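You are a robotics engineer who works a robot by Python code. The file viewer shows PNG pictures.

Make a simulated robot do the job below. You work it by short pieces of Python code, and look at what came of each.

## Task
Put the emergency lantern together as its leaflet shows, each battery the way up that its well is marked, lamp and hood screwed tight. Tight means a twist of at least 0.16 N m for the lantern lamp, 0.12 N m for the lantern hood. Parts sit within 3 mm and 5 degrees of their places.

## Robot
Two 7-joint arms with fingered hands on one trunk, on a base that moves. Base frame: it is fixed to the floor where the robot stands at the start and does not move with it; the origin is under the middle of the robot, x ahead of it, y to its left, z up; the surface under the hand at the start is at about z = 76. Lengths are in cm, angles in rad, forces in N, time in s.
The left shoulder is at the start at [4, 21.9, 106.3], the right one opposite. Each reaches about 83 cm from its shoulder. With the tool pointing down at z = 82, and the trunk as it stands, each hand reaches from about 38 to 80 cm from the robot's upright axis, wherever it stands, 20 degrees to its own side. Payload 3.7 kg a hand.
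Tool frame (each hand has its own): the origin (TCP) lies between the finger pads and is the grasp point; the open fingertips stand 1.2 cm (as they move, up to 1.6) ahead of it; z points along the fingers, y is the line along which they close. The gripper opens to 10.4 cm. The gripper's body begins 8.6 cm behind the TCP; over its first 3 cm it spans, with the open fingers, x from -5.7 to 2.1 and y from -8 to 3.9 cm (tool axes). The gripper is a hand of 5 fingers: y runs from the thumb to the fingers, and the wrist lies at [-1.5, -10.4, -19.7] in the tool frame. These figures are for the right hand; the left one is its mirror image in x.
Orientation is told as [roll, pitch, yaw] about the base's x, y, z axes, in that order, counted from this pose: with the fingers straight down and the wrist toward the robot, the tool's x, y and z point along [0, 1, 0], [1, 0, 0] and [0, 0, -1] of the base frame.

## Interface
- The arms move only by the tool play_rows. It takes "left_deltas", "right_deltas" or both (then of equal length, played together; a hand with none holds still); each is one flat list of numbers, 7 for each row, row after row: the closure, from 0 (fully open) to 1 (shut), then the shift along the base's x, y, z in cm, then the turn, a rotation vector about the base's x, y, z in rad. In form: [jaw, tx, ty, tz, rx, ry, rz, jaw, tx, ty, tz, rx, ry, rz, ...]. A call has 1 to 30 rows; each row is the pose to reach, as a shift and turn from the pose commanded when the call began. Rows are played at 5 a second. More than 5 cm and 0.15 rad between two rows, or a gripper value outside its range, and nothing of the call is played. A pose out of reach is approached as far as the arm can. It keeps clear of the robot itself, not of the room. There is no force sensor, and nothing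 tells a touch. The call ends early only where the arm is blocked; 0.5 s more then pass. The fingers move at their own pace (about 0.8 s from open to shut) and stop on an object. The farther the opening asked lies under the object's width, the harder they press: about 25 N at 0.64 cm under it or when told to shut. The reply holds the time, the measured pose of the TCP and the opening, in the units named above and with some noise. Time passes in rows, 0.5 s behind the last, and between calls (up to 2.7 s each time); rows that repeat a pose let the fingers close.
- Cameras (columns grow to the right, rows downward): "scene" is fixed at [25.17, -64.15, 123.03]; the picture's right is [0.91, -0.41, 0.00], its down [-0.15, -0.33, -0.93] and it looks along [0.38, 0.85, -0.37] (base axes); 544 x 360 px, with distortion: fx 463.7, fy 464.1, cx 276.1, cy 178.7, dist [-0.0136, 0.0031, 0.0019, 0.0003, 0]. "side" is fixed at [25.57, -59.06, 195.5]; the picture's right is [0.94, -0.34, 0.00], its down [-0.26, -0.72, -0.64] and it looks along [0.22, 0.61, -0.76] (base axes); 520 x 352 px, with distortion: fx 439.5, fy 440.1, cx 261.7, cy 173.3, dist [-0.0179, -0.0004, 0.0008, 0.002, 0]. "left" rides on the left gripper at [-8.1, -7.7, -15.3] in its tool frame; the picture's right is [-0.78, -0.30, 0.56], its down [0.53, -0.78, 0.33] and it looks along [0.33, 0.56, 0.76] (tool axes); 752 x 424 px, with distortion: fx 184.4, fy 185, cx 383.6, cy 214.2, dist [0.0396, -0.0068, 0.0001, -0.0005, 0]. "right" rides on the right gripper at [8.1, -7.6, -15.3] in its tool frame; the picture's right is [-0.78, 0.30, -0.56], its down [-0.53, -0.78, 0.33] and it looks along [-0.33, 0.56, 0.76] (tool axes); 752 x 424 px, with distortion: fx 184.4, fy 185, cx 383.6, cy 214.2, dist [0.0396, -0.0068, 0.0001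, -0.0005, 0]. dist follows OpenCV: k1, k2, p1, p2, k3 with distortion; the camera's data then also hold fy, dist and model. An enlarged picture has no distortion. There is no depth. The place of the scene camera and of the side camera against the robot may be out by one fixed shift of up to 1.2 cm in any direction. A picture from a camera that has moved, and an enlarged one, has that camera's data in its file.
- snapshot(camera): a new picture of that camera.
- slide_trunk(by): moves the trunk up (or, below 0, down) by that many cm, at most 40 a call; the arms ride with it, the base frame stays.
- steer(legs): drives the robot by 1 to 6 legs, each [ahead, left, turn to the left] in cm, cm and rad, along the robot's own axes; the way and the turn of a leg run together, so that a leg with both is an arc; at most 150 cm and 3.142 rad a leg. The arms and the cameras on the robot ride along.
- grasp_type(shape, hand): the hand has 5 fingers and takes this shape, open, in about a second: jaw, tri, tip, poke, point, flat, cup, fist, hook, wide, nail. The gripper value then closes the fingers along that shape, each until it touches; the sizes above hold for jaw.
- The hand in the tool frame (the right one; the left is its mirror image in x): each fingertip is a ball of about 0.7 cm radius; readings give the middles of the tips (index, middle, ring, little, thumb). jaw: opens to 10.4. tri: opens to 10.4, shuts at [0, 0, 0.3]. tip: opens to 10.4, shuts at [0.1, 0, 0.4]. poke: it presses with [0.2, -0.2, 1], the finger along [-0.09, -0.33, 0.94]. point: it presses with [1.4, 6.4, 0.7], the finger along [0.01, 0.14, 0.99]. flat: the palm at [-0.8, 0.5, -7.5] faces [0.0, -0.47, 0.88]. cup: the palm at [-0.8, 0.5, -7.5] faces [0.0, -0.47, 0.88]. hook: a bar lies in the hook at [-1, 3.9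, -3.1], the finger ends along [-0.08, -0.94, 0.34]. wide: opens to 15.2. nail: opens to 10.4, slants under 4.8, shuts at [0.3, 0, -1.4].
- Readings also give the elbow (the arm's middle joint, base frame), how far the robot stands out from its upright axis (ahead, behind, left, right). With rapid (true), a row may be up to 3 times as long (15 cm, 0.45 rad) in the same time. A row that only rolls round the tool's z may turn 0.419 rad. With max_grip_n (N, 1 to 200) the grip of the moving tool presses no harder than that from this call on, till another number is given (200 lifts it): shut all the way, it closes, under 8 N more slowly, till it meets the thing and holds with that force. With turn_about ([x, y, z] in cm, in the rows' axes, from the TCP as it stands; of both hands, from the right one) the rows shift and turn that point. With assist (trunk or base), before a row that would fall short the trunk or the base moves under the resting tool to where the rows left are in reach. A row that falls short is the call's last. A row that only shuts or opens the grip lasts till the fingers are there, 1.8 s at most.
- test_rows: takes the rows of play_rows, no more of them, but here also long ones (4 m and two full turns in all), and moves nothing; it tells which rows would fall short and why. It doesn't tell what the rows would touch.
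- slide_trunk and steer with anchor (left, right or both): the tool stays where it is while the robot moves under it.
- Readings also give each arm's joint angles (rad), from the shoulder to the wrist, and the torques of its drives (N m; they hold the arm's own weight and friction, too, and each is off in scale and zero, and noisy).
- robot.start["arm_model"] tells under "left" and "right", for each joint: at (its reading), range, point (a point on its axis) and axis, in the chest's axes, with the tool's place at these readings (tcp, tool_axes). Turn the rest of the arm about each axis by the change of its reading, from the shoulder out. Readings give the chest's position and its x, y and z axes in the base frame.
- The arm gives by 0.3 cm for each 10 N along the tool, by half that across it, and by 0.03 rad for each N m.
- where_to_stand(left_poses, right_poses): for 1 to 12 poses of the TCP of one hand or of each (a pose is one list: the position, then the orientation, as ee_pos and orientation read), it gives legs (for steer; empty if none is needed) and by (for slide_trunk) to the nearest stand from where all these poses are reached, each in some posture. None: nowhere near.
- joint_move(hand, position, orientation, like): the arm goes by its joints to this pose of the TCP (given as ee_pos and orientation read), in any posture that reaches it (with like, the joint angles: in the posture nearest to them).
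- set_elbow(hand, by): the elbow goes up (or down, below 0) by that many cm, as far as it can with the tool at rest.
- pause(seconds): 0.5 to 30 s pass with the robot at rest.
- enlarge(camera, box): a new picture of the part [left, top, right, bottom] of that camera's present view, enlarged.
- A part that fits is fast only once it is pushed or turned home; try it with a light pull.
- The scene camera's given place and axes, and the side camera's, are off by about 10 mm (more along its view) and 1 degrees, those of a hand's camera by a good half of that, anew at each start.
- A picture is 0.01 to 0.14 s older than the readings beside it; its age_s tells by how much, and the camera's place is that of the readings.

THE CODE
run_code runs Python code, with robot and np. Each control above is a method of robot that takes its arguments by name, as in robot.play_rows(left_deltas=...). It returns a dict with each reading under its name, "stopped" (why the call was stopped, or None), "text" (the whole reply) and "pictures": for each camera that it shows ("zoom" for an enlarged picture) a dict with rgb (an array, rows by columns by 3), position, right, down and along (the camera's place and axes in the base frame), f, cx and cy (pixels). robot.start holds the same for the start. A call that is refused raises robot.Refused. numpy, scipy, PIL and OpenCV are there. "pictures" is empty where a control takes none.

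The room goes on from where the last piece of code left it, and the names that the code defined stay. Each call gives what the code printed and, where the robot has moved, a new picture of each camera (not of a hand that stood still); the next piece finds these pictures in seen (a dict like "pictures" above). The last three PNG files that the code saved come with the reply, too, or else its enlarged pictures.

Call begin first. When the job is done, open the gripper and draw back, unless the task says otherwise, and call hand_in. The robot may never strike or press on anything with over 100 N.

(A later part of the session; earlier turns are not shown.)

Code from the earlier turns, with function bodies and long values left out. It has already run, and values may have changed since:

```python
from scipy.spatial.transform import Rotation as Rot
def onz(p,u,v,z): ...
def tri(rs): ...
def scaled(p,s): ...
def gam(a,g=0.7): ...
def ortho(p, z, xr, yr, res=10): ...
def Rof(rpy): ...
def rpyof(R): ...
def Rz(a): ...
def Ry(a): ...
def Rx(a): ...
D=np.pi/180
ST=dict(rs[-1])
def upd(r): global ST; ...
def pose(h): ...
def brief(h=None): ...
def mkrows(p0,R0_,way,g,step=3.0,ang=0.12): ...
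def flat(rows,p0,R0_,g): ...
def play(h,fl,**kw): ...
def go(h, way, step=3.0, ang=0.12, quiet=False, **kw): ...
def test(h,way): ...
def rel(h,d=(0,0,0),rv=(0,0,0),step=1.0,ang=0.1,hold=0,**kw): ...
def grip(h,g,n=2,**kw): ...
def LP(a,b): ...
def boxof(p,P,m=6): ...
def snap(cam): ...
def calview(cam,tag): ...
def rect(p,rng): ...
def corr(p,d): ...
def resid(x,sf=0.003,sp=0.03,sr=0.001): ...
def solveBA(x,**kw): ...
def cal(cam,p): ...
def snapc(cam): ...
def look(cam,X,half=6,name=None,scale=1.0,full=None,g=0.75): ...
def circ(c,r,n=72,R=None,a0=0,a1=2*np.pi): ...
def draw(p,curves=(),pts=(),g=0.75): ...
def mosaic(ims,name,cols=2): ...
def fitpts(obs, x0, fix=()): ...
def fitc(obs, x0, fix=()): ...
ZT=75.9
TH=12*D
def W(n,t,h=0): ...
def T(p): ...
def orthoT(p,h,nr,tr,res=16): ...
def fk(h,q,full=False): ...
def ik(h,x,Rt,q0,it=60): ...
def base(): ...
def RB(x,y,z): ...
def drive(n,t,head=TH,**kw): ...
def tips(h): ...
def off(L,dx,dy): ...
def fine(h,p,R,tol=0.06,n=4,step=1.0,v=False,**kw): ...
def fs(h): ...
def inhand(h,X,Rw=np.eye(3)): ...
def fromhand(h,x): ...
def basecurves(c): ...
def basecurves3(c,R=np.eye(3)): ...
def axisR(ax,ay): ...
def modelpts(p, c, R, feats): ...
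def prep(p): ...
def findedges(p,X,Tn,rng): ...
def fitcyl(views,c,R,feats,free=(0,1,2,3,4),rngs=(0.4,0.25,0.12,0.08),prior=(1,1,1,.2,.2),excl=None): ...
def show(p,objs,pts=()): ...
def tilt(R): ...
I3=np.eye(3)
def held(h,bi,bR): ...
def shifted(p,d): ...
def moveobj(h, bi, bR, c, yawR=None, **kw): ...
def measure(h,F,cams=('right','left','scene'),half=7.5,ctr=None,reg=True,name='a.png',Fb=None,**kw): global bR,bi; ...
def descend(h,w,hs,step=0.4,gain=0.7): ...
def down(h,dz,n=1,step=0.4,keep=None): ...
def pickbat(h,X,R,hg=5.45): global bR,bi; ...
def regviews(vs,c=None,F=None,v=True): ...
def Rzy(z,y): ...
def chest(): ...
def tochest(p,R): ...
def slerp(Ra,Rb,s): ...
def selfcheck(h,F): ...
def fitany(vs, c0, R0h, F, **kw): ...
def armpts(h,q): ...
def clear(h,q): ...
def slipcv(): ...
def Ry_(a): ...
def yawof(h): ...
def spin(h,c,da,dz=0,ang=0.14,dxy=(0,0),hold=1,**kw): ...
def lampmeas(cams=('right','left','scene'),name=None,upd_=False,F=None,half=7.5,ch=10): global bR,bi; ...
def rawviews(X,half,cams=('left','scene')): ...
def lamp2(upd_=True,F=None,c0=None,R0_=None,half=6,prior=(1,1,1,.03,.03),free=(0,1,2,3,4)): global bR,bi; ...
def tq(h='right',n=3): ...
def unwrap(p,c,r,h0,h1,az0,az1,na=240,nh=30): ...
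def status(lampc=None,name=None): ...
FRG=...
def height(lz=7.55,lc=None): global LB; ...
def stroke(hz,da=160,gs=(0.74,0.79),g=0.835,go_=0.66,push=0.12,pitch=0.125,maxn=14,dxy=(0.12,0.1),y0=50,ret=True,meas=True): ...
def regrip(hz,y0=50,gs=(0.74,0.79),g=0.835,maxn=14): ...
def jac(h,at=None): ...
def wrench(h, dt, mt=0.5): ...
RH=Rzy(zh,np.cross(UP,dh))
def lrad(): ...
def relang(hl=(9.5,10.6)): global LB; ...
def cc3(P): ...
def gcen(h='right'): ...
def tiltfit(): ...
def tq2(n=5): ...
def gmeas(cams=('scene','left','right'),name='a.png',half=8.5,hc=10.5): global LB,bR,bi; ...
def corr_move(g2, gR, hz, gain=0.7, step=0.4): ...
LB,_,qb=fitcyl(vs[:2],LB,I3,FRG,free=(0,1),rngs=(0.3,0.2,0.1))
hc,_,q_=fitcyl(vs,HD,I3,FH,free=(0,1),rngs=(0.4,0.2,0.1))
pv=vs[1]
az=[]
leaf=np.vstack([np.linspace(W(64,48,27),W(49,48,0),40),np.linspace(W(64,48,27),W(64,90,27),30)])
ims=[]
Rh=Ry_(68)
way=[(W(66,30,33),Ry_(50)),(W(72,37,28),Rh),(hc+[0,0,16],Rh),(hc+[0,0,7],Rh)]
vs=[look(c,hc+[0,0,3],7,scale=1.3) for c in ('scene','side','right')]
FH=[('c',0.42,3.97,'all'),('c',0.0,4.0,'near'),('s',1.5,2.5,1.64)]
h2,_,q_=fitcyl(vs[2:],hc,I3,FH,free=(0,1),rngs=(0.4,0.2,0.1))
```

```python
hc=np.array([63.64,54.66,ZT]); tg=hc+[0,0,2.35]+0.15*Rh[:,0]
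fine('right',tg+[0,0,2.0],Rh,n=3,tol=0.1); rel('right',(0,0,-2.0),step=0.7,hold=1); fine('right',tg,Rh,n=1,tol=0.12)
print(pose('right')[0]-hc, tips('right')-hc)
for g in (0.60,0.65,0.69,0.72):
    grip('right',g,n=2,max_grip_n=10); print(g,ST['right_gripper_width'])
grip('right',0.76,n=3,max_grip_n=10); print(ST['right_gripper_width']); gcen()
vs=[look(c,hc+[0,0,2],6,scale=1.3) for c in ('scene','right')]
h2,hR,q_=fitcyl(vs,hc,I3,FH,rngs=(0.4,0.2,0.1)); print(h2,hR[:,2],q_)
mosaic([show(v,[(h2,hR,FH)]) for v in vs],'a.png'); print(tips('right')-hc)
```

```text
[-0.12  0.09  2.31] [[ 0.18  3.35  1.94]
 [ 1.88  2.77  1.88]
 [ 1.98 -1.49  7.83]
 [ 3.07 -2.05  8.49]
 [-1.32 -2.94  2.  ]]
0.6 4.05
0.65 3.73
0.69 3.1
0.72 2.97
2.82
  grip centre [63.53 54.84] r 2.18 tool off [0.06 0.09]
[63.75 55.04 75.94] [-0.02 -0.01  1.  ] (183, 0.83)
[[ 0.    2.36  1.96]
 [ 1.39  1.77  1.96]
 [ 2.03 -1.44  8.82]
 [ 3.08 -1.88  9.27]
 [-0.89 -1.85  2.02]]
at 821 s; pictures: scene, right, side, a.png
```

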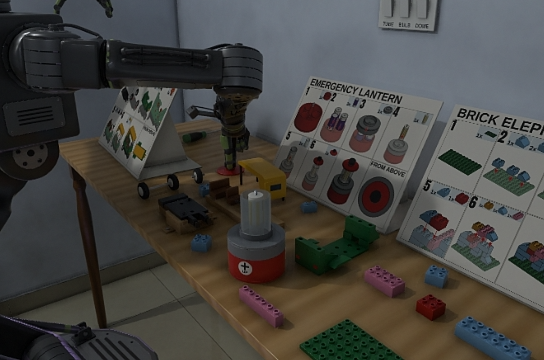

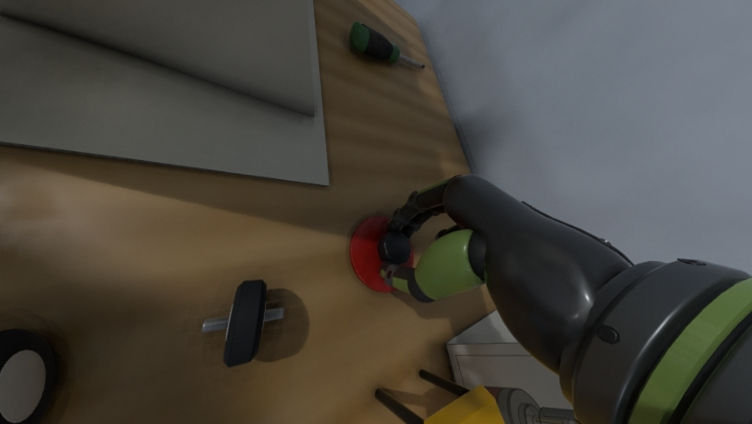

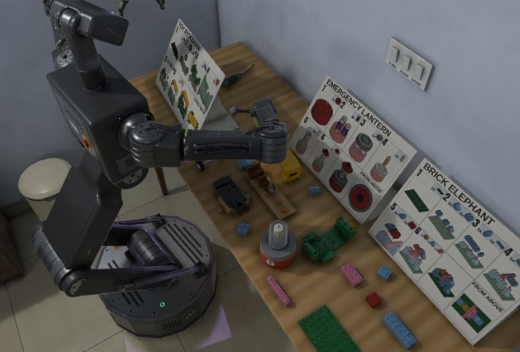

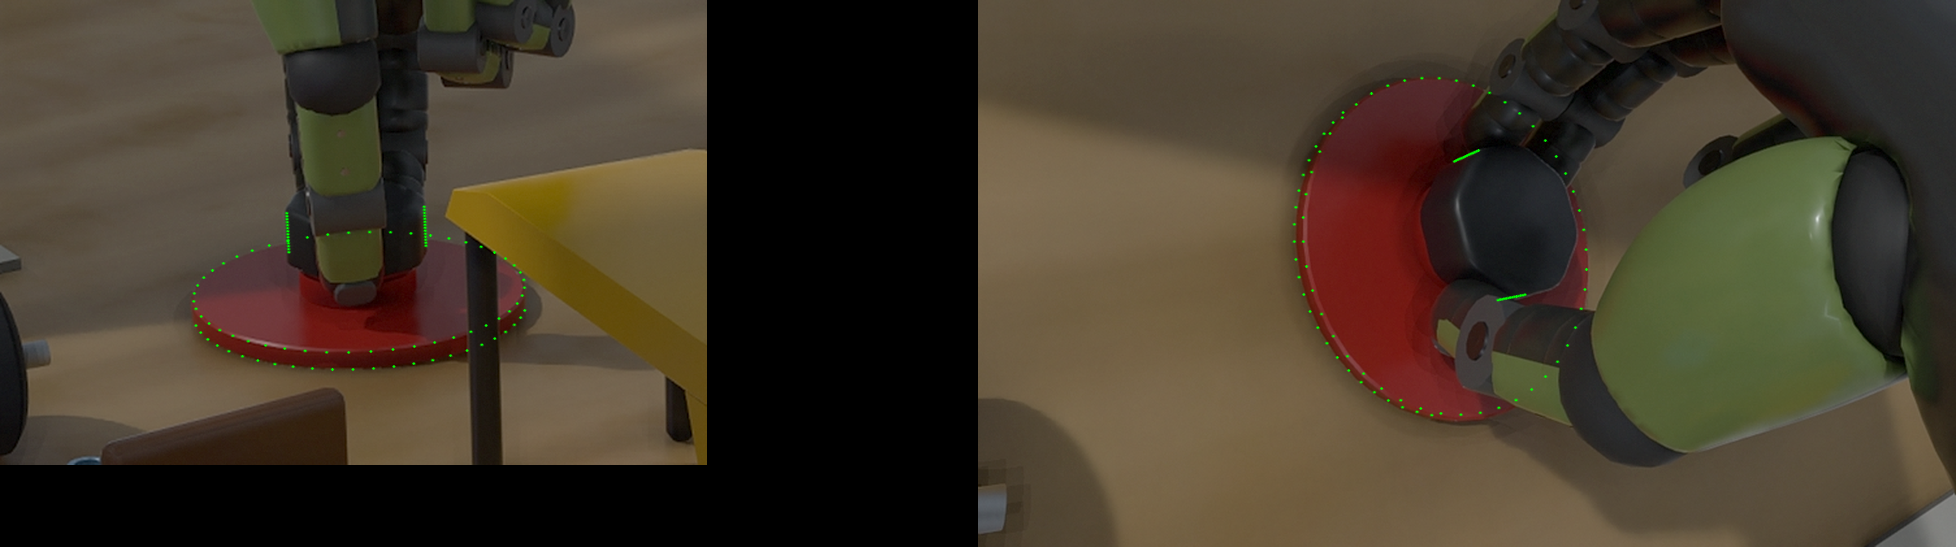

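```python
bi,bR=inhand('right',h2,hR)
rel('right',(0,0,4),step=0.8,hold=2)
c0,R0h=held('right',bi,bR)
vs=[look(c,c0+[0,0,1.5],6,scale=1.3) for c in ('scene','right')]
h2,hR,q_=fitcyl(vs,c0,R0h,FH,rngs=(0.4,0.2,0.1)); print(c0,h2,np.round(hR[:,2]*1000),q_,ST['right_gripper_width'])
mosaic([show(v,[(h2,hR,FH)]) for v in vs],'a.png')
```

```text
[63.75 55.13 79.87] [63.68 54.86 79.93] [  -2.    4. 1000.] (161, 0.87) 2.79
at 823 s; pictures: scene, right, side, a.png
```

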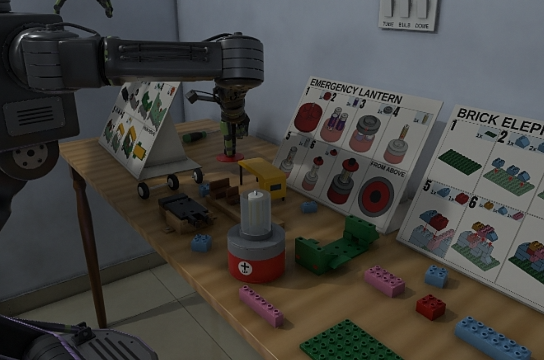

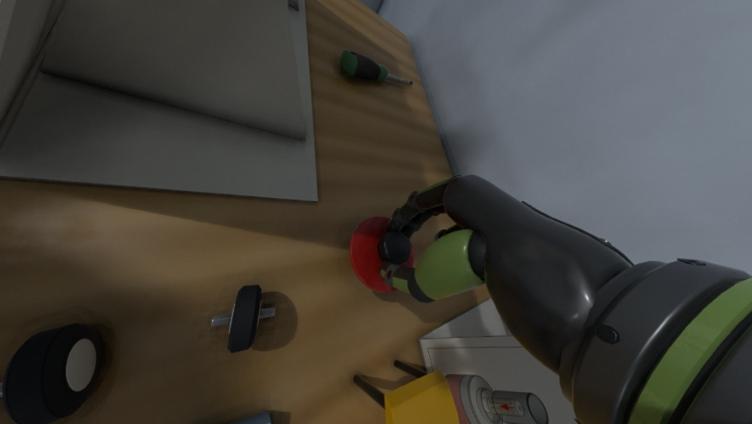

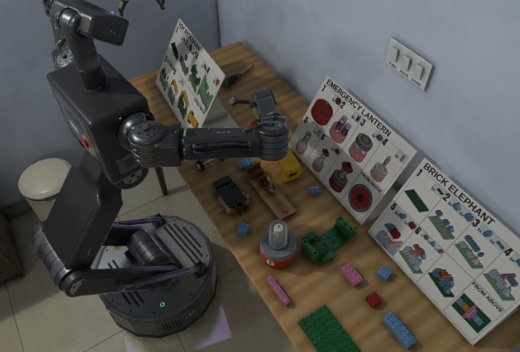

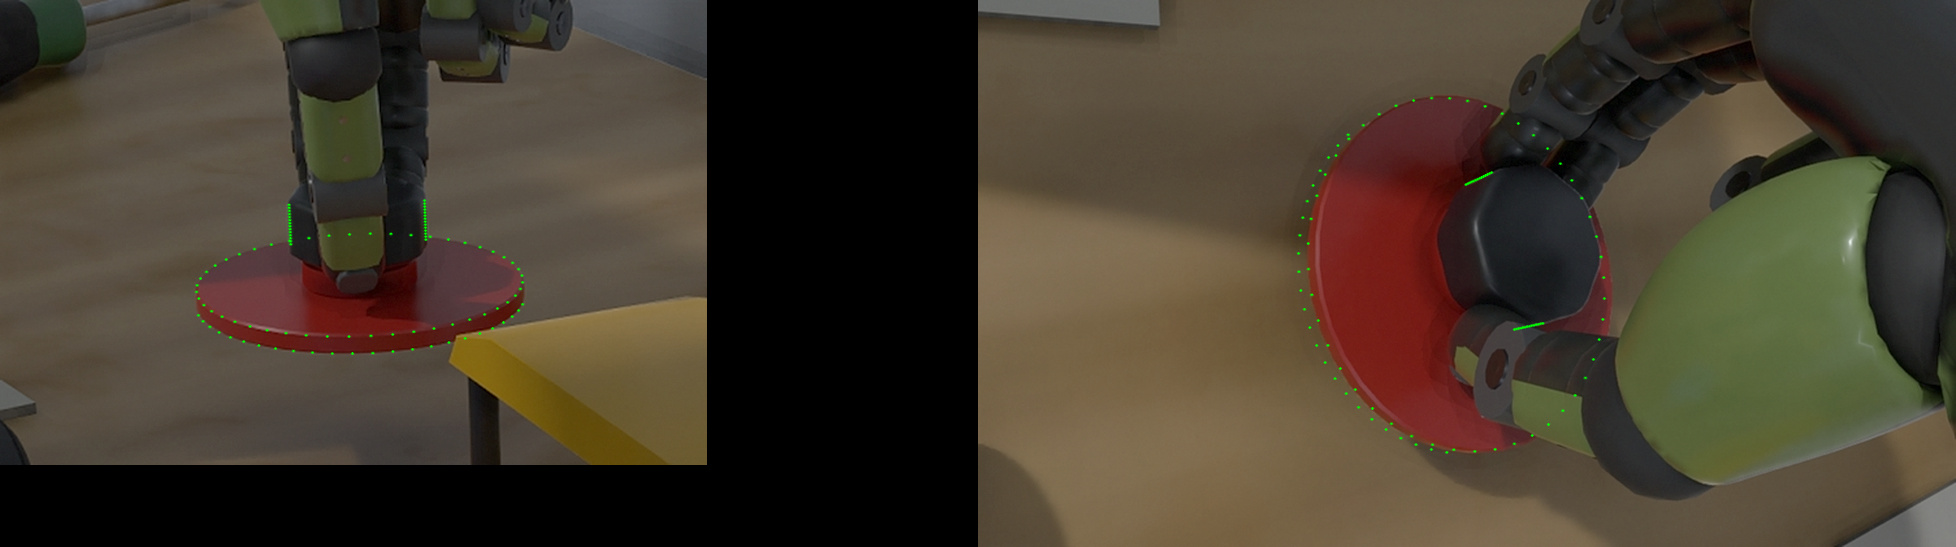

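```python
bi,bR=inhand('right',h2,hR)
way=[(hc+[0,0,16],Rh),(W(72,37,28),Rh),(W(66,28,33),Ry_(50)),(RB(44,-20,110),Ry_(40))]
print(test('right',way)[:60]); ok=go('right',way,step=2.0)
if ok:
    r=upd(robot.steer(legs=[[-10.,0.,0.],[0.,0.,float(TH-base()[2])]])); print(r['stopped'],T(base()[:2]))
    drive(2.4,2.7)
print(ST['right_gripper_width'],pose('right')[0],pose('left')[0])
```

```text
every row is in reach
right fingertips at the last pose, as 
right pos [59.5, 41.99, 110.03] rpy [-0.2  0.1 40.2] w 2.78 q [ 2.21  1.05 -1.7   2.05 -1.51  1.31 -2.43] elb [46.19, 6.62, 122.21]
None [10.61 39.6 ]
drive None [1.69 4.21 0.22] [2.53 3.77] [49.8, 37.0, 59.0, 55.3]
2.78 [ 48.64  -6.44 110.07] [ 27.41  38.41 117.59]
at 832 s; pictures: scene, right, left, side
```

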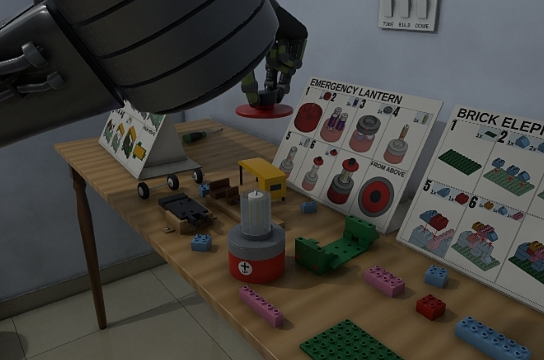

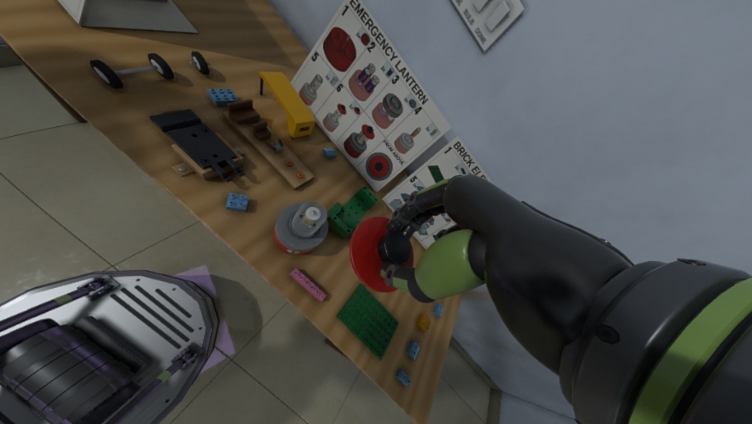

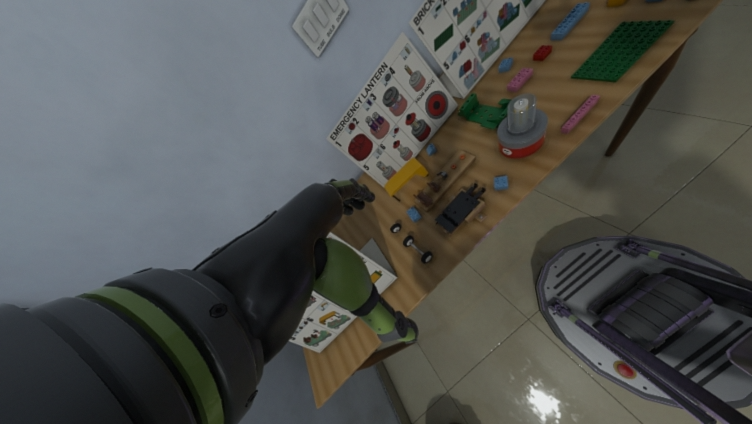

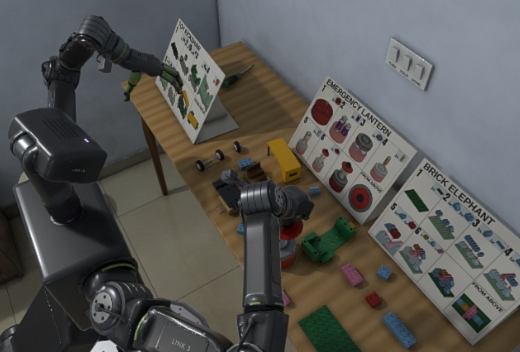

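```python
p,R=pose('left')
wl2=[(RB(38,26,112),slerp(R,RH,0.5)),(np.array([47,24,103.]),RH),(np.array([50,23,ZT+11.5]),RH)]
print(test('left',wl2)[:60]); go('left',wl2)
p,R=pose('right')
go('right',[(np.array([LB[0],LB[1],ZT+36]),Ry_(50))],step=2)
c0,R0h=held('right',bi,bR)
a=look('left',c0,5,name='a.png')
b=look('left',LB+[0,0,14.5],4,name='b.png')
print(c0-LB, a['position']-LB)
```

```text
every row is in reach
left fingertips at the last pose, as n
left pos [49.92, 23.07, 87.35] rpy [-59.9   0.4  32.1] w 12.63 q [ 0.87  0.93 -1.29  2.05  0.12 -0.64  2.34] elb [10.87, 53.77, 99.16]
right pos [51.58, 3.95, 112.07] rpy [ 0.   0.2 49.7] w 2.87 q [ 2.11  0.74 -1.64  1.75 -1.37  1.2  -2.73] elb [35.25, -31.32, 124.58]
[ 0.22 -0.19 33.92] [-13.07  23.15  26.78]
at 839 s; pictures: scene, right, left, side, a.png, b.png
```

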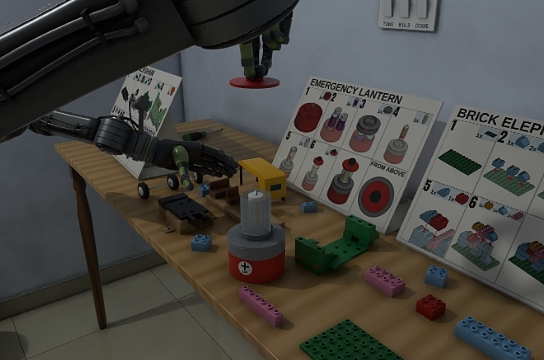

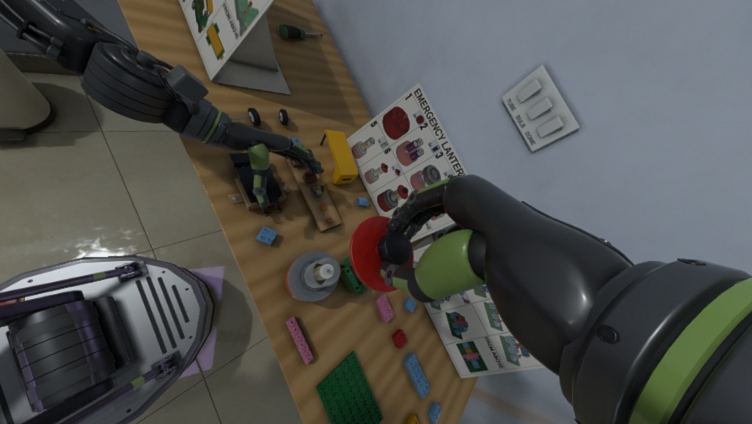

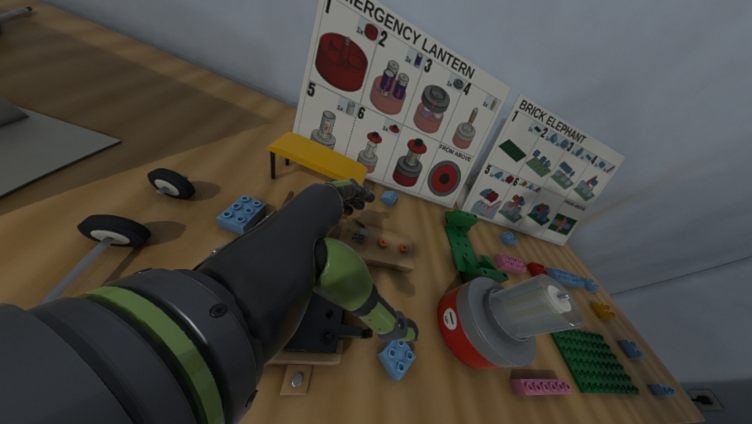

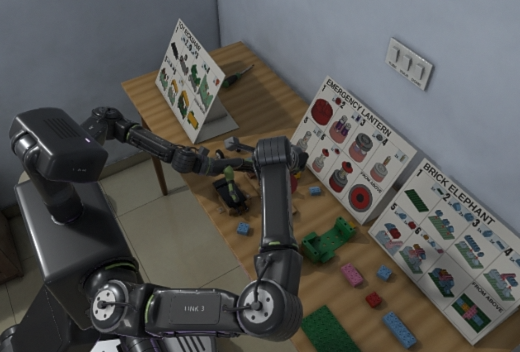

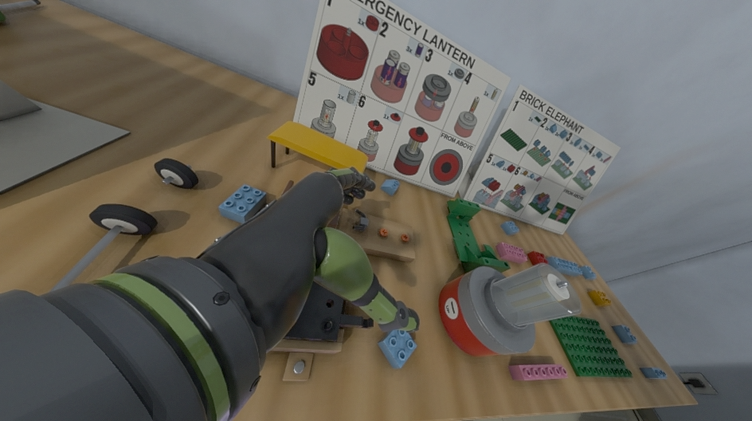

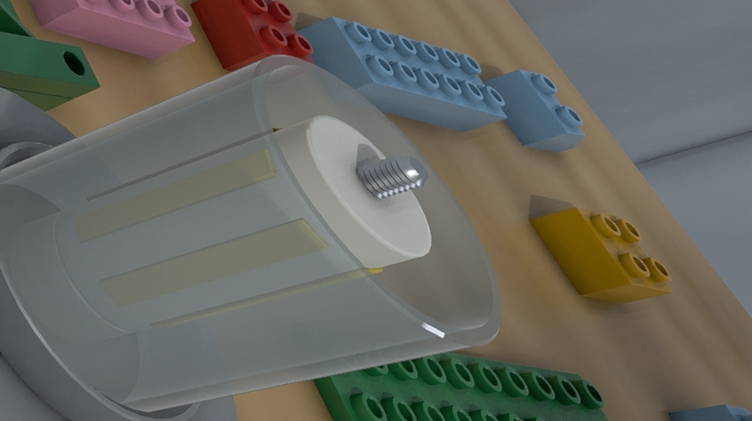

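```python
FLT=[('c',14.75,1.25,'all'),('s',14.9,15.45,0.29)]
vs=[look(c,LB+[0,0,14.8],3.2,scale=1.5 if c=='scene' else 1.1) for c in ('scene','left')]
st,_,q_=fitcyl(vs,LB,I3,FLT,free=(0,1,2),rngs=(0.25,0.15,0.08,0.05)); print(st-LB,q_,LB)
SHF={}
for v in vs:
    c2,_,q2=fitcyl([v],st,I3,FLT,free=(0,1,2),rngs=(0.12,0.06,0.04),prior=(.1,.1,.1,1,1)); SHF[v['cam']]=st-c2; print(v['cam'],c2-st,q2)
mosaic([show(shifted(v,SHF[v['cam']]),[(st,I3,FLT+[('c',14.83,2.63,'all'),('c',15.65,0.2,'all')])]) for v in vs],'a.png')
pt,Rt=moveobj('right',bi,bR,np.r_[st[:2],ZT+20]); go('right',[(pt,Rt)],step=2)
pt,Rt=moveobj('right',bi,bR,np.r_[st[:2],ZT+17.3]); fine('right',pt,Rt,n=2,tol=0.1)
def hmeas(name='b.png',cams=('scene','left'),half=5.0):
    global bi,bR
    c0,R0h=held('right',bi,bR)
    vs=[look(c,c0+[0,0,0.3],half,scale=1.5 if c=='scene' else 1.1) for c in cams]
    vs=[shifted(v,SHF.get(v['cam'],np.zeros(3))) for v in vs]
    h2,hR,q_=fitcyl(vs,c0,R0h,FH,rngs=(0.3,0.2,0.1,0.05)); o=np.r_[st[:2],st[2]]
    print('pred',c0-o,'fit',h2-o,'axis',np.round(hR[:,2]*1000),q_,ST['right_gripper_width'])
    if name: mosaic([show(v,[(h2,hR,FH),(st,I3,FLT[1:])]) for v in vs],name)
    bi,bR=inhand('right',h2,hR); return h2,hR
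FH=[('c',0.42,3.97,'all'),('c',0.0,3.99,'near')]
h2,hR=hmeas()
```

```text
[-0.03 -0.07  0.04] (126, 0.98) [51.49  4.11 75.9 ]
scene [ 0.   -0.02  0.02] (69, 1.0)
left [ 0.   -0.01 -0.03] (56, 0.98)
right pos [51.28, 4.32, 98.16] rpy [ 0.3 -0.3 50.1] w 2.79 q [ 1.9   0.81 -1.77  1.95 -1.68  0.95 -2.57] elb [36.63, -32.64, 119.0]
pred [ 0.07 -0.01 17.09] fit [-0.01  0.07 17.16] axis [  -1.  -20. 1000.] (130, 0.97) 2.79
at 842 s; pictures: scene, right, side, a.png, b.png
```

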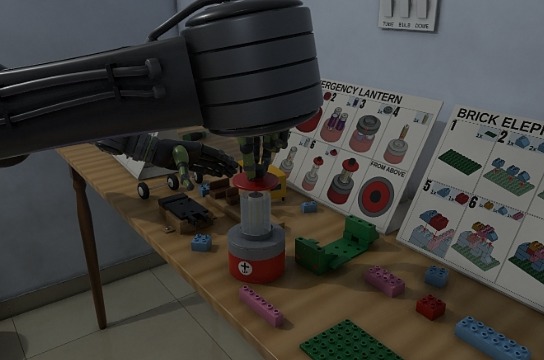

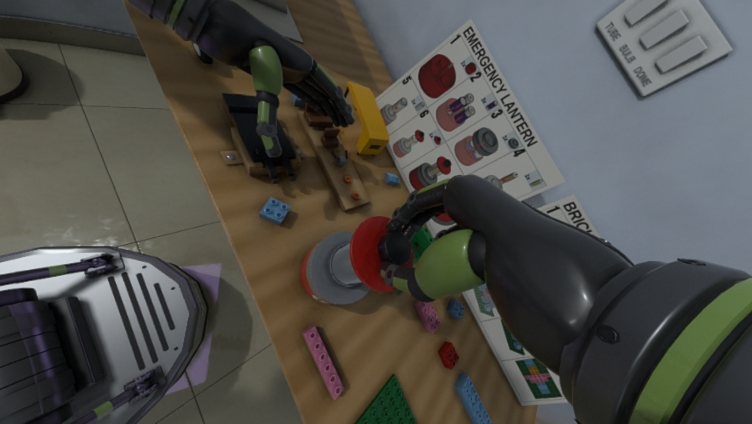

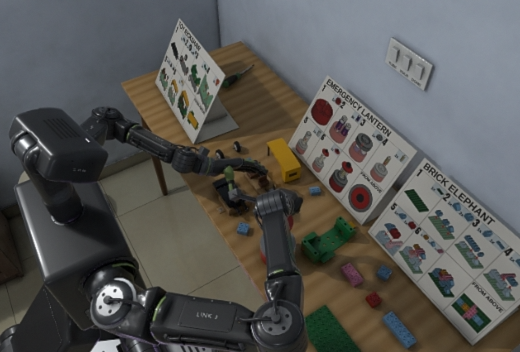

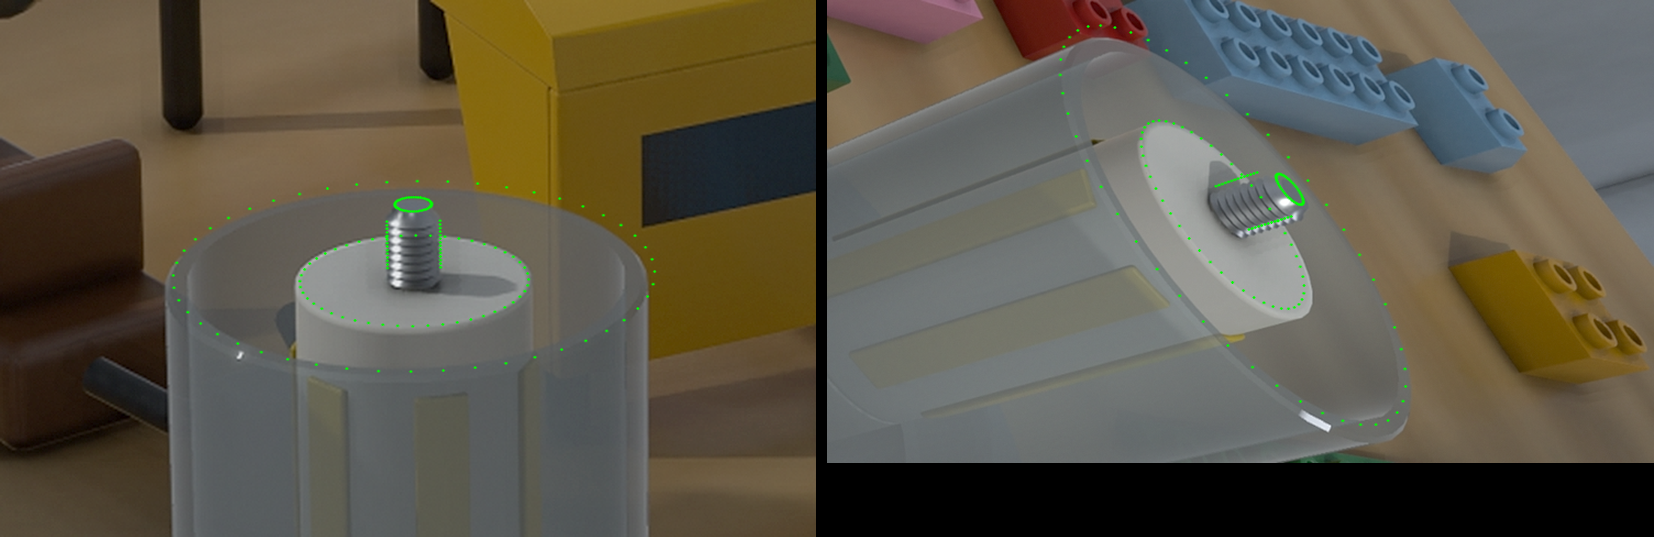

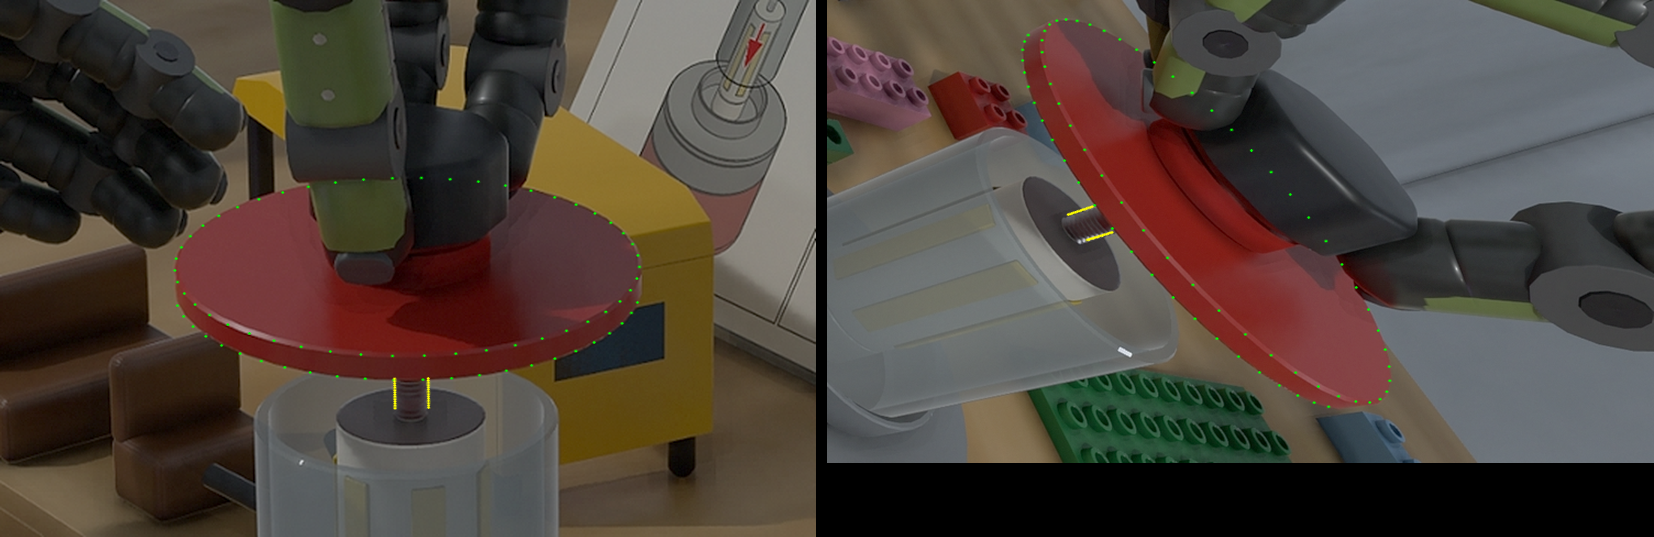

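```python
def hcorr(h2,hR,hz,gain=0.6,step=0.4):
    p,R=pose('right'); z=hR[:,2]; rv=gain*np.cross(z,[0,0,1.])
    d=np.r_[gain*(st-h2)[:2],st[2]+hz-h2[2]]+np.cross(rv,p-h2)
    return rel('right',d,rv,step=step,hold=2)
hcorr(h2,hR,16.3,gain=0.8); h2,hR=hmeas()
hcorr(h2,hR,15.9,gain=0.6); h2,hR=hmeas()
```

```text
pred [ 0.02  0.11 16.23] fit [ 0.02  0.04 16.24] axis [   1.  -12. 1000.] (129, 0.95) 2.79
pred [ 0.01  0.03 15.99] fit [-0.04 -0.   15.92] axis [   7.   -3. 1000.] (131, 0.96) 2.79
at 844 s; pictures: scene, right, side, b.png
```

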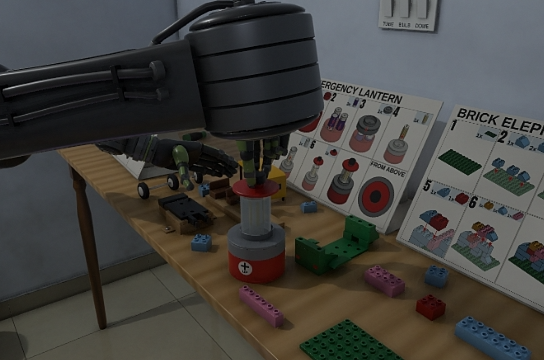

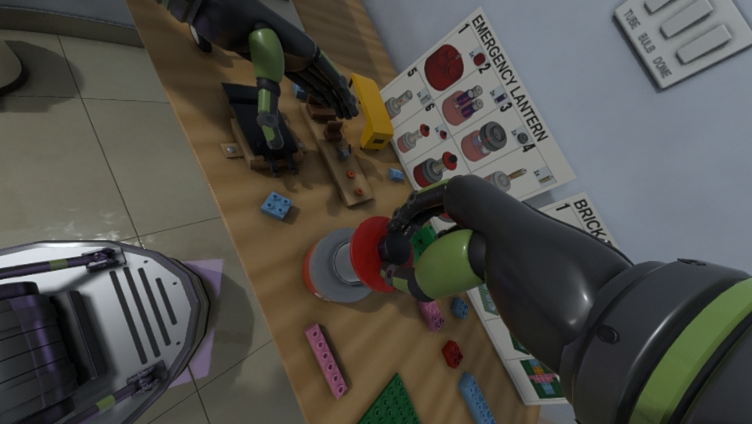

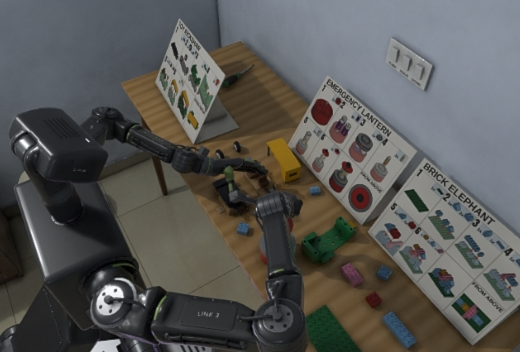

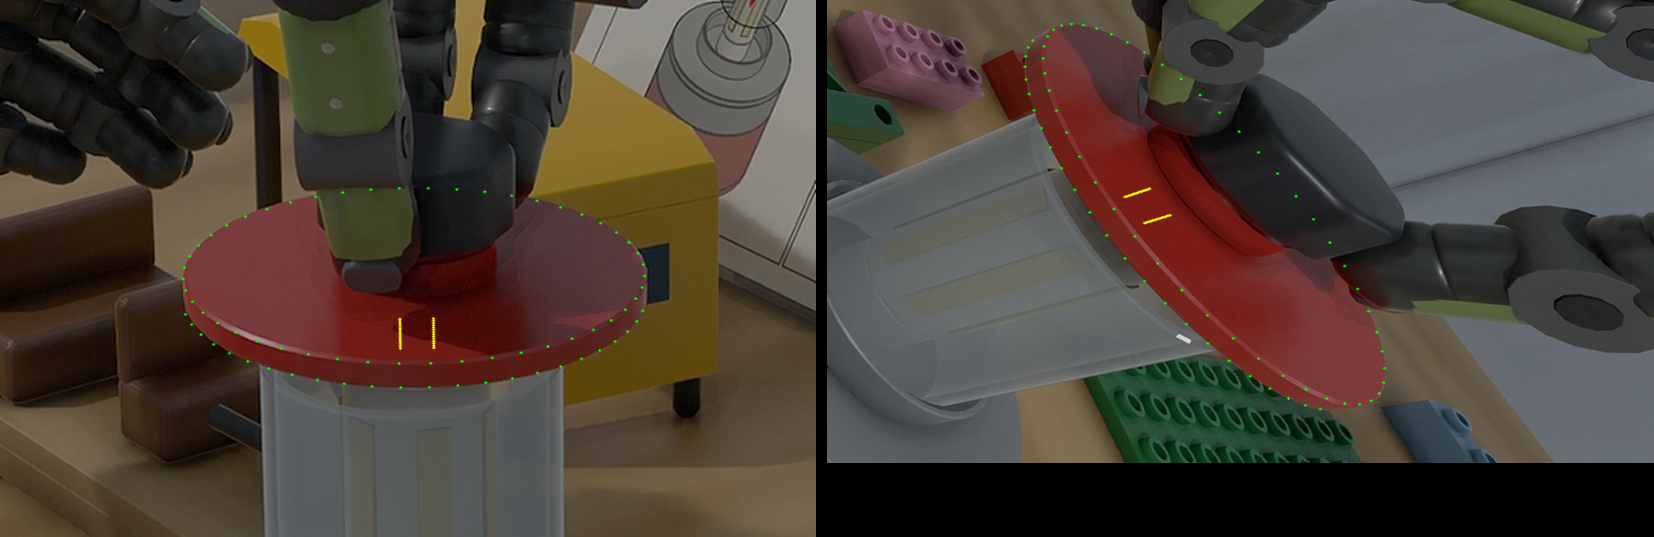

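```python
rel('right',(0.02,0,-0.1),step=0.15,hold=1)
t0=tq('right',3)
for i in range(9):
    rel('right',(0,0,-0.12),step=0.15,hold=1); t1=tq('right',2); w,_=wrench('right',t1-t0)
    h2,hR=hmeas(); print('   F',w[:3])
    if w[2]<-4: break
```

```text
pred [ 0.05 -0.11 15.63] fit [-0.   -0.06 15.59] axis [   7.   28. 1000.] (129, 0.93) 2.65
   F [ 0.13 -0.31  0.16]
pred [-0.17 -0.   15.49] fit [-0.03  0.04 15.6 ] axis [  -2.   26. 1000.] (130, 0.94) 2.76
   F [-0.33 -0.02 -0.02]
pred [-0.02  0.05 15.67] fit [-0.07  0.04 15.48] axis [  -1.   25. 1000.] (128, 0.94) 2.76
   F [-0.61 -0.36 -0.09]
pred [-0.04  0.02 15.24] fit [-0.04  0.04 15.35] axis [-10.  36. 999.] (127, 0.91) 2.81
   F [-0.12  1.51  0.04]
pred [ 0.02  0.04 15.29] fit [ 0.01  0.02 15.23] axis [   1.   -0. 1000.] (124, 0.82) 2.8
   F [ 1.38  3.25 -0.35]
pred [-0.02 -0.01 15.2 ] fit [-0.01  0.01 15.22] axis [   0.   -2. 1000.] (125, 0.8) 2.81
   F [ 0.2   1.01 -2.2 ]
pred [-0.02  0.01 15.2 ] fit [-0.01  0.01 15.22] axis [   0.   -3. 1000.] (125, 0.81) 2.81
   F [ 0.3   0.66 -5.27]
at 853 s; pictures: scene, right, side, b.png
```

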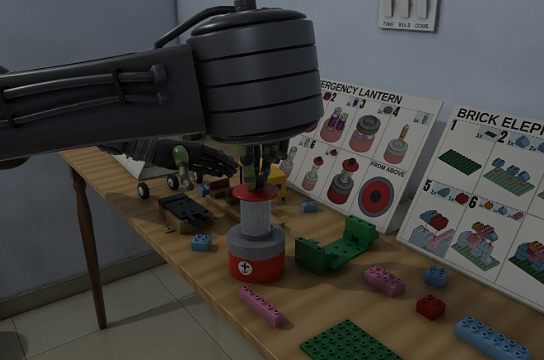

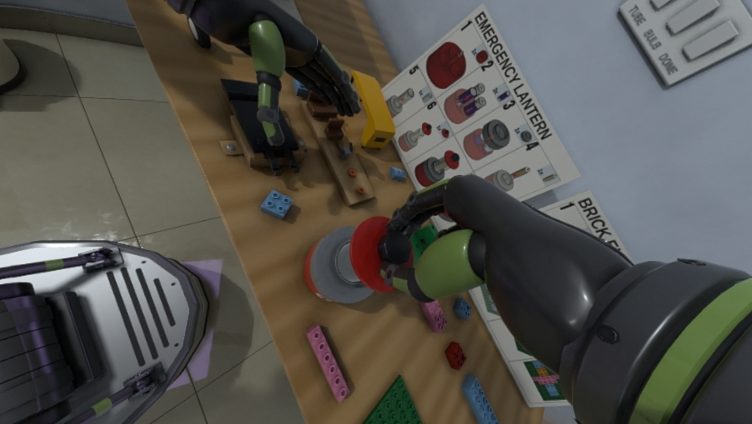

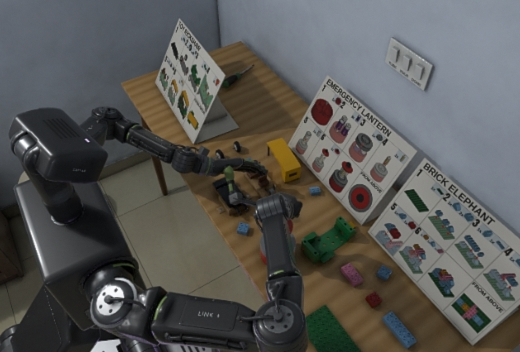

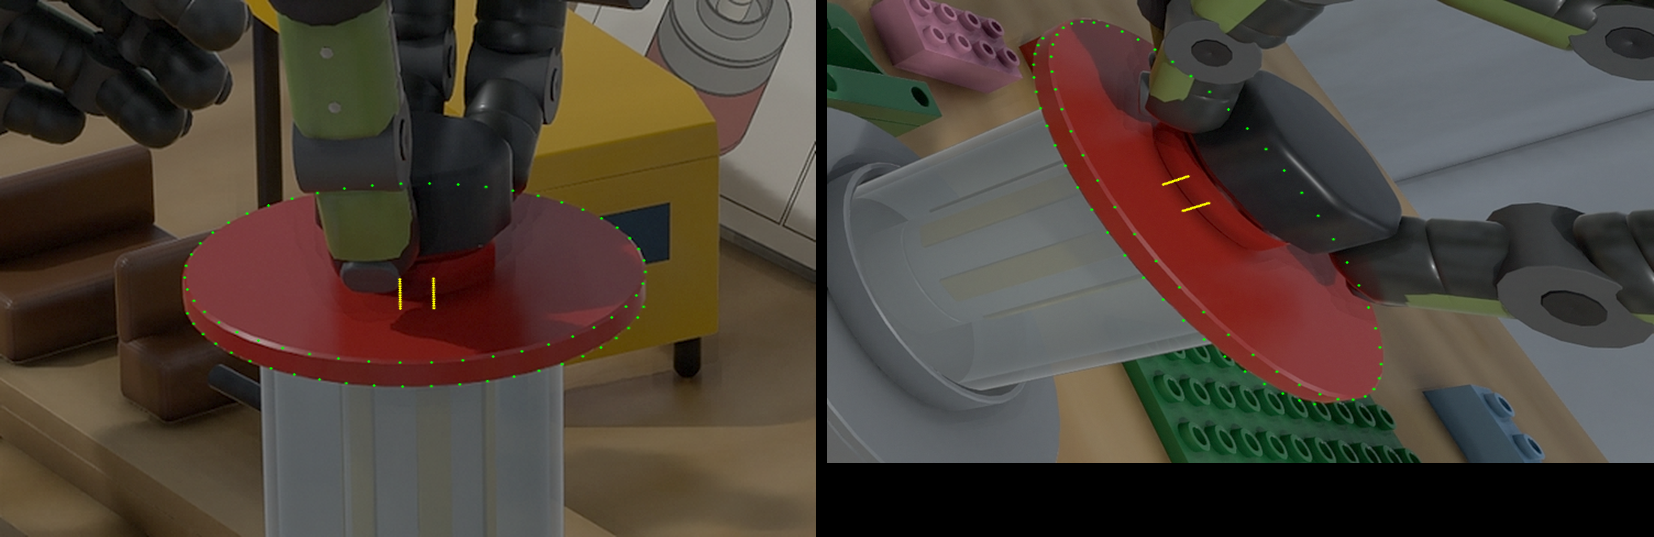

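```python
def avgpose(h='right',n=4):
    P=[pose(h)[0]]
    for i in range(n-1): upd(robot.pause(seconds=0.5)); P.append(pose(h)[0])
    return np.mean(P,0)
def lstat(name='b.png',cams=('scene','left'),hz=None):
    # base place, label azimuth, hood height
    global LB,st,HZ
    vs=[shifted(look(c,LB+[0,0,9],10,scale=2.0 if c=='scene' else 1.4),SHF[c]) for c in cams]
    cb,_,qb=fitcyl(vs,LB,I3,FRG,free=(0,1),rngs=(0.4,0.2,0.1,0.05)); LB=cb
    im,az=unwrap(vs[0],cb,5.2,1.0,4.5,-180,-40,560)
    m=((im[...,2]>0.55*im[...,0])&(im[...,1]>0.6*im[...,0])&(im[...,1]>25)); col=m.sum(0)>1
    e=np.diff(np.r_[0,col.astype(int),0]); segs=[(az[a],az[b-1]) for a,b in zip(np.where(e>0)[0],np.where(e<0)[0]) if az[b-1]-az[a]>6]
    vh=[shifted(look(c,LB+[0,0,HZ+0.3],5,scale=1.5 if c=='scene' else 1.1),SHF[c]) for c in cams]
    h2,hR,q_=fitcyl(vh,np.r_[LB[:2],st[2]+HZ],I3,FH,rngs=(0.3,0.2,0.1,0.05)); HZ=h2[2]-st[2]; st=np.r_[h2[:2],st[2]]
    print('  base',LB[:2],'hood',h2[:2],'HZ %.3f'%HZ,'axis',np.round(hR[:2,2]*1000),q_,'labels',np.round(segs,1).tolist(),'yaw %.0f'%yawof('right'))
    if name: mosaic([gam(vs[0]['rgb']),show(vh[0],[(h2,hR,FH)])]+[show(v,[(h2,hR,FH)]) for v in vh[1:]],name)
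    return h2,hR
HZ=15.22
lstat()
pa=avgpose(); R=pose('right')[1]; off=R.T@(np.r_[st[:2],pa[2]]-pa); print('hood axis in tool',off,'tcp h',pa[2]-st[2]-HZ)
OFF=off.copy(); OFF[2]=0
def hspin(da,dz=0,ang=0.12,dxy=(0,0)):
    p,R=pose('right'); return spin('right',p+R@OFF,da,dz=dz,ang=ang,dxy=dxy)
r=hspin(-135,dz=-0.03); print(r['stopped'],ST['right_joint torques'],ST['right_gripper_width'])
lstat()
```

```text
base [51.47  4.06] hood [51.46  4.05] HZ 15.216 axis [-0. -3.] (126, 0.83) labels [[-149.4, -120.6]] yaw 50
hood axis in tool [-0.05  0.09 -0.  ] tcp h 2.2501909499556376
None [16.61, -0.23, 5.21, -3.64, -0.01, 0.44, -0.09] 2.81
  base [51.41  3.98] hood [51.44  4.02] HZ 15.178 axis [-4.  2.] (127, 0.92) labels [[-149.2, -120.4]] yaw -85
at 859 s; pictures: scene, right, side
```

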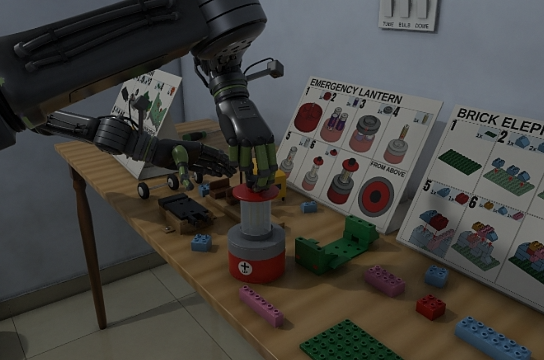

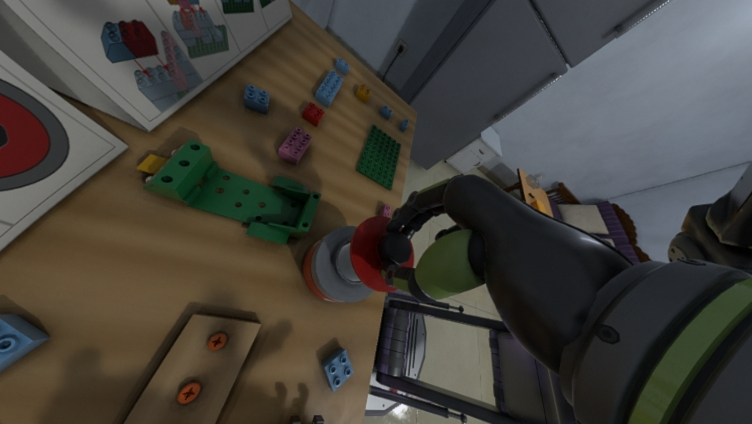

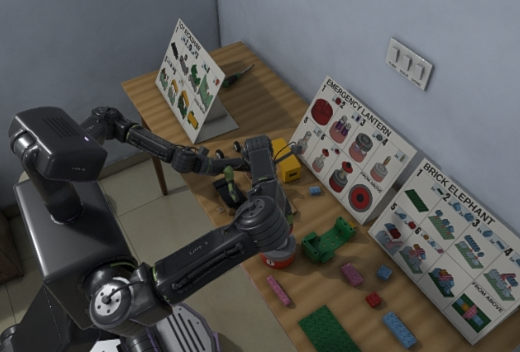

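```python
def hopen():
    for g in (0.72,0.67,0.59): grip('right',g,n=1)
def hgrip(y0=50,g=0.76,maxn=10,push=0.06):
    R=Ry_(y0); tg=np.r_[st[:2],st[2]+HZ+2.33]-R@OFF
    pa=avgpose(n=2); Rm=pose('right')[1]; d=tg-pa; rv=Rot.from_matrix(R@Rm.T).as_rotvec()
    if np.linalg.norm(d)>0.1 or np.linalg.norm(rv)>0.012: rel('right',d*(0.7 if np.linalg.norm(d)<0.4 else 0.95),rv*(0.6 if np.linalg.norm(rv)<0.02 else 1),step=0.5,hold=1)
    for gg in (0.66,0.70,0.73): grip('right',gg,n=1,max_grip_n=maxn)
    grip('right',g,n=2,max_grip_n=maxn)
    if push: rel('right',(0,0,-push))
def hstroke(da=135):
    hopen(); y=yawof('right'); hspin(50-y,dz=0.1,ang=0.3); hgrip()
    w0=ST['right_gripper_width']
    r=hspin(-da,dz=-0.1*da/360); print(r['stopped'],ST['right_joint torques'],w0,ST['right_gripper_width'])
    return lstat()
for i in range(3): hstroke()
```

```text
None [17.54, 0.34, 5.88, -2.82, 0.76, 0.76, -0.22] 3.14 2.91
  base [51.44  3.78] hood [51.42  3.83] HZ 15.159 axis [-10.   0.] (126, 0.92) labels [[-150.9, -122.4]] yaw -85
None [17.57, -1.23, 7.22, -3.42, 0.27, 0.17, -0.21] 2.63 2.72
  base [51.21  3.56] hood [51.23  3.69] HZ 15.125 axis [-7.  6.] (128, 0.95) labels [[-158.2, -129.4]] yaw -85
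None [18.98, -0.36, 6.5, -3.83, -0.41, 0.61, -0.12] 2.76 2.69
  base [50.99  3.83] hood [51.03  3.88] HZ 15.075 axis [-2.  5.] (131, 0.92) labels [[-164.7, -136.2]] yaw -85
at 901 s; pictures: scene, side
```

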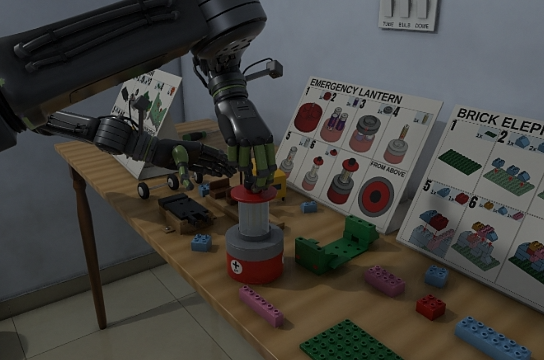

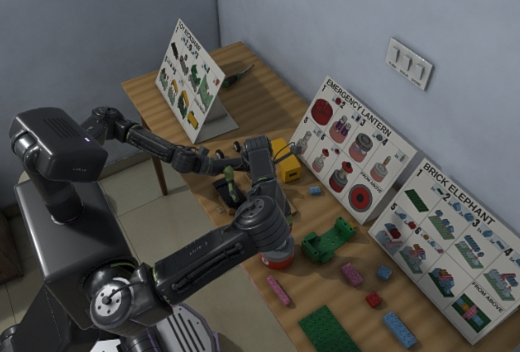

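```python
def hstroke(da=135,home=np.array([51.3,4.6])):
    hopen(); y=yawof('right'); hspin(50-y,dz=0.1,ang=0.3); hgrip()
    w0=ST['right_gripper_width']; d=np.clip(0.4*(home-LB[:2]),-0.2,0.2)
    r=hspin(-da,dz=-0.1*da/360,dxy=d); print(r['stopped'],ST['right_joint torques'],w0,ST['right_gripper_width'])
    return lstat()
for i in range(3):
    hz0=HZ; hstroke()
    if hz0-HZ<0.012: break
```

```text
None [19.83, 1.21, 5.87, -3.56, -0.57, 0.93, 0.06] 2.92 2.76
  base [51.18  3.96] hood [51.24  3.97] HZ 15.057 axis [-2.  1.] (126, 0.94) labels [[-168.2, -139.4], [-46.5, -40.0]] yaw -85
None [18.33, -0.31, 6.84, -3.64, -0.19, 0.41, -0.05] 2.89 2.94
  base [51.12  4.19] hood [51.16  4.22] HZ 15.000 axis [-4.  4.] (128, 0.94) labels [[-170.7, -142.2], [-49.3, -40.0]] yaw -85
None [18.38, 0.72, 5.61, -3.38, -0.16, 0.86, -0.19] 2.75 2.83
  base [51.51  4.55] hood [51.54  4.56] HZ 14.970 axis [-5.  4.] (131, 0.92) labels [[-179.2, -150.9], [-58.5, -40.0]] yaw -85
at 944 s; pictures: scene, right, side
```

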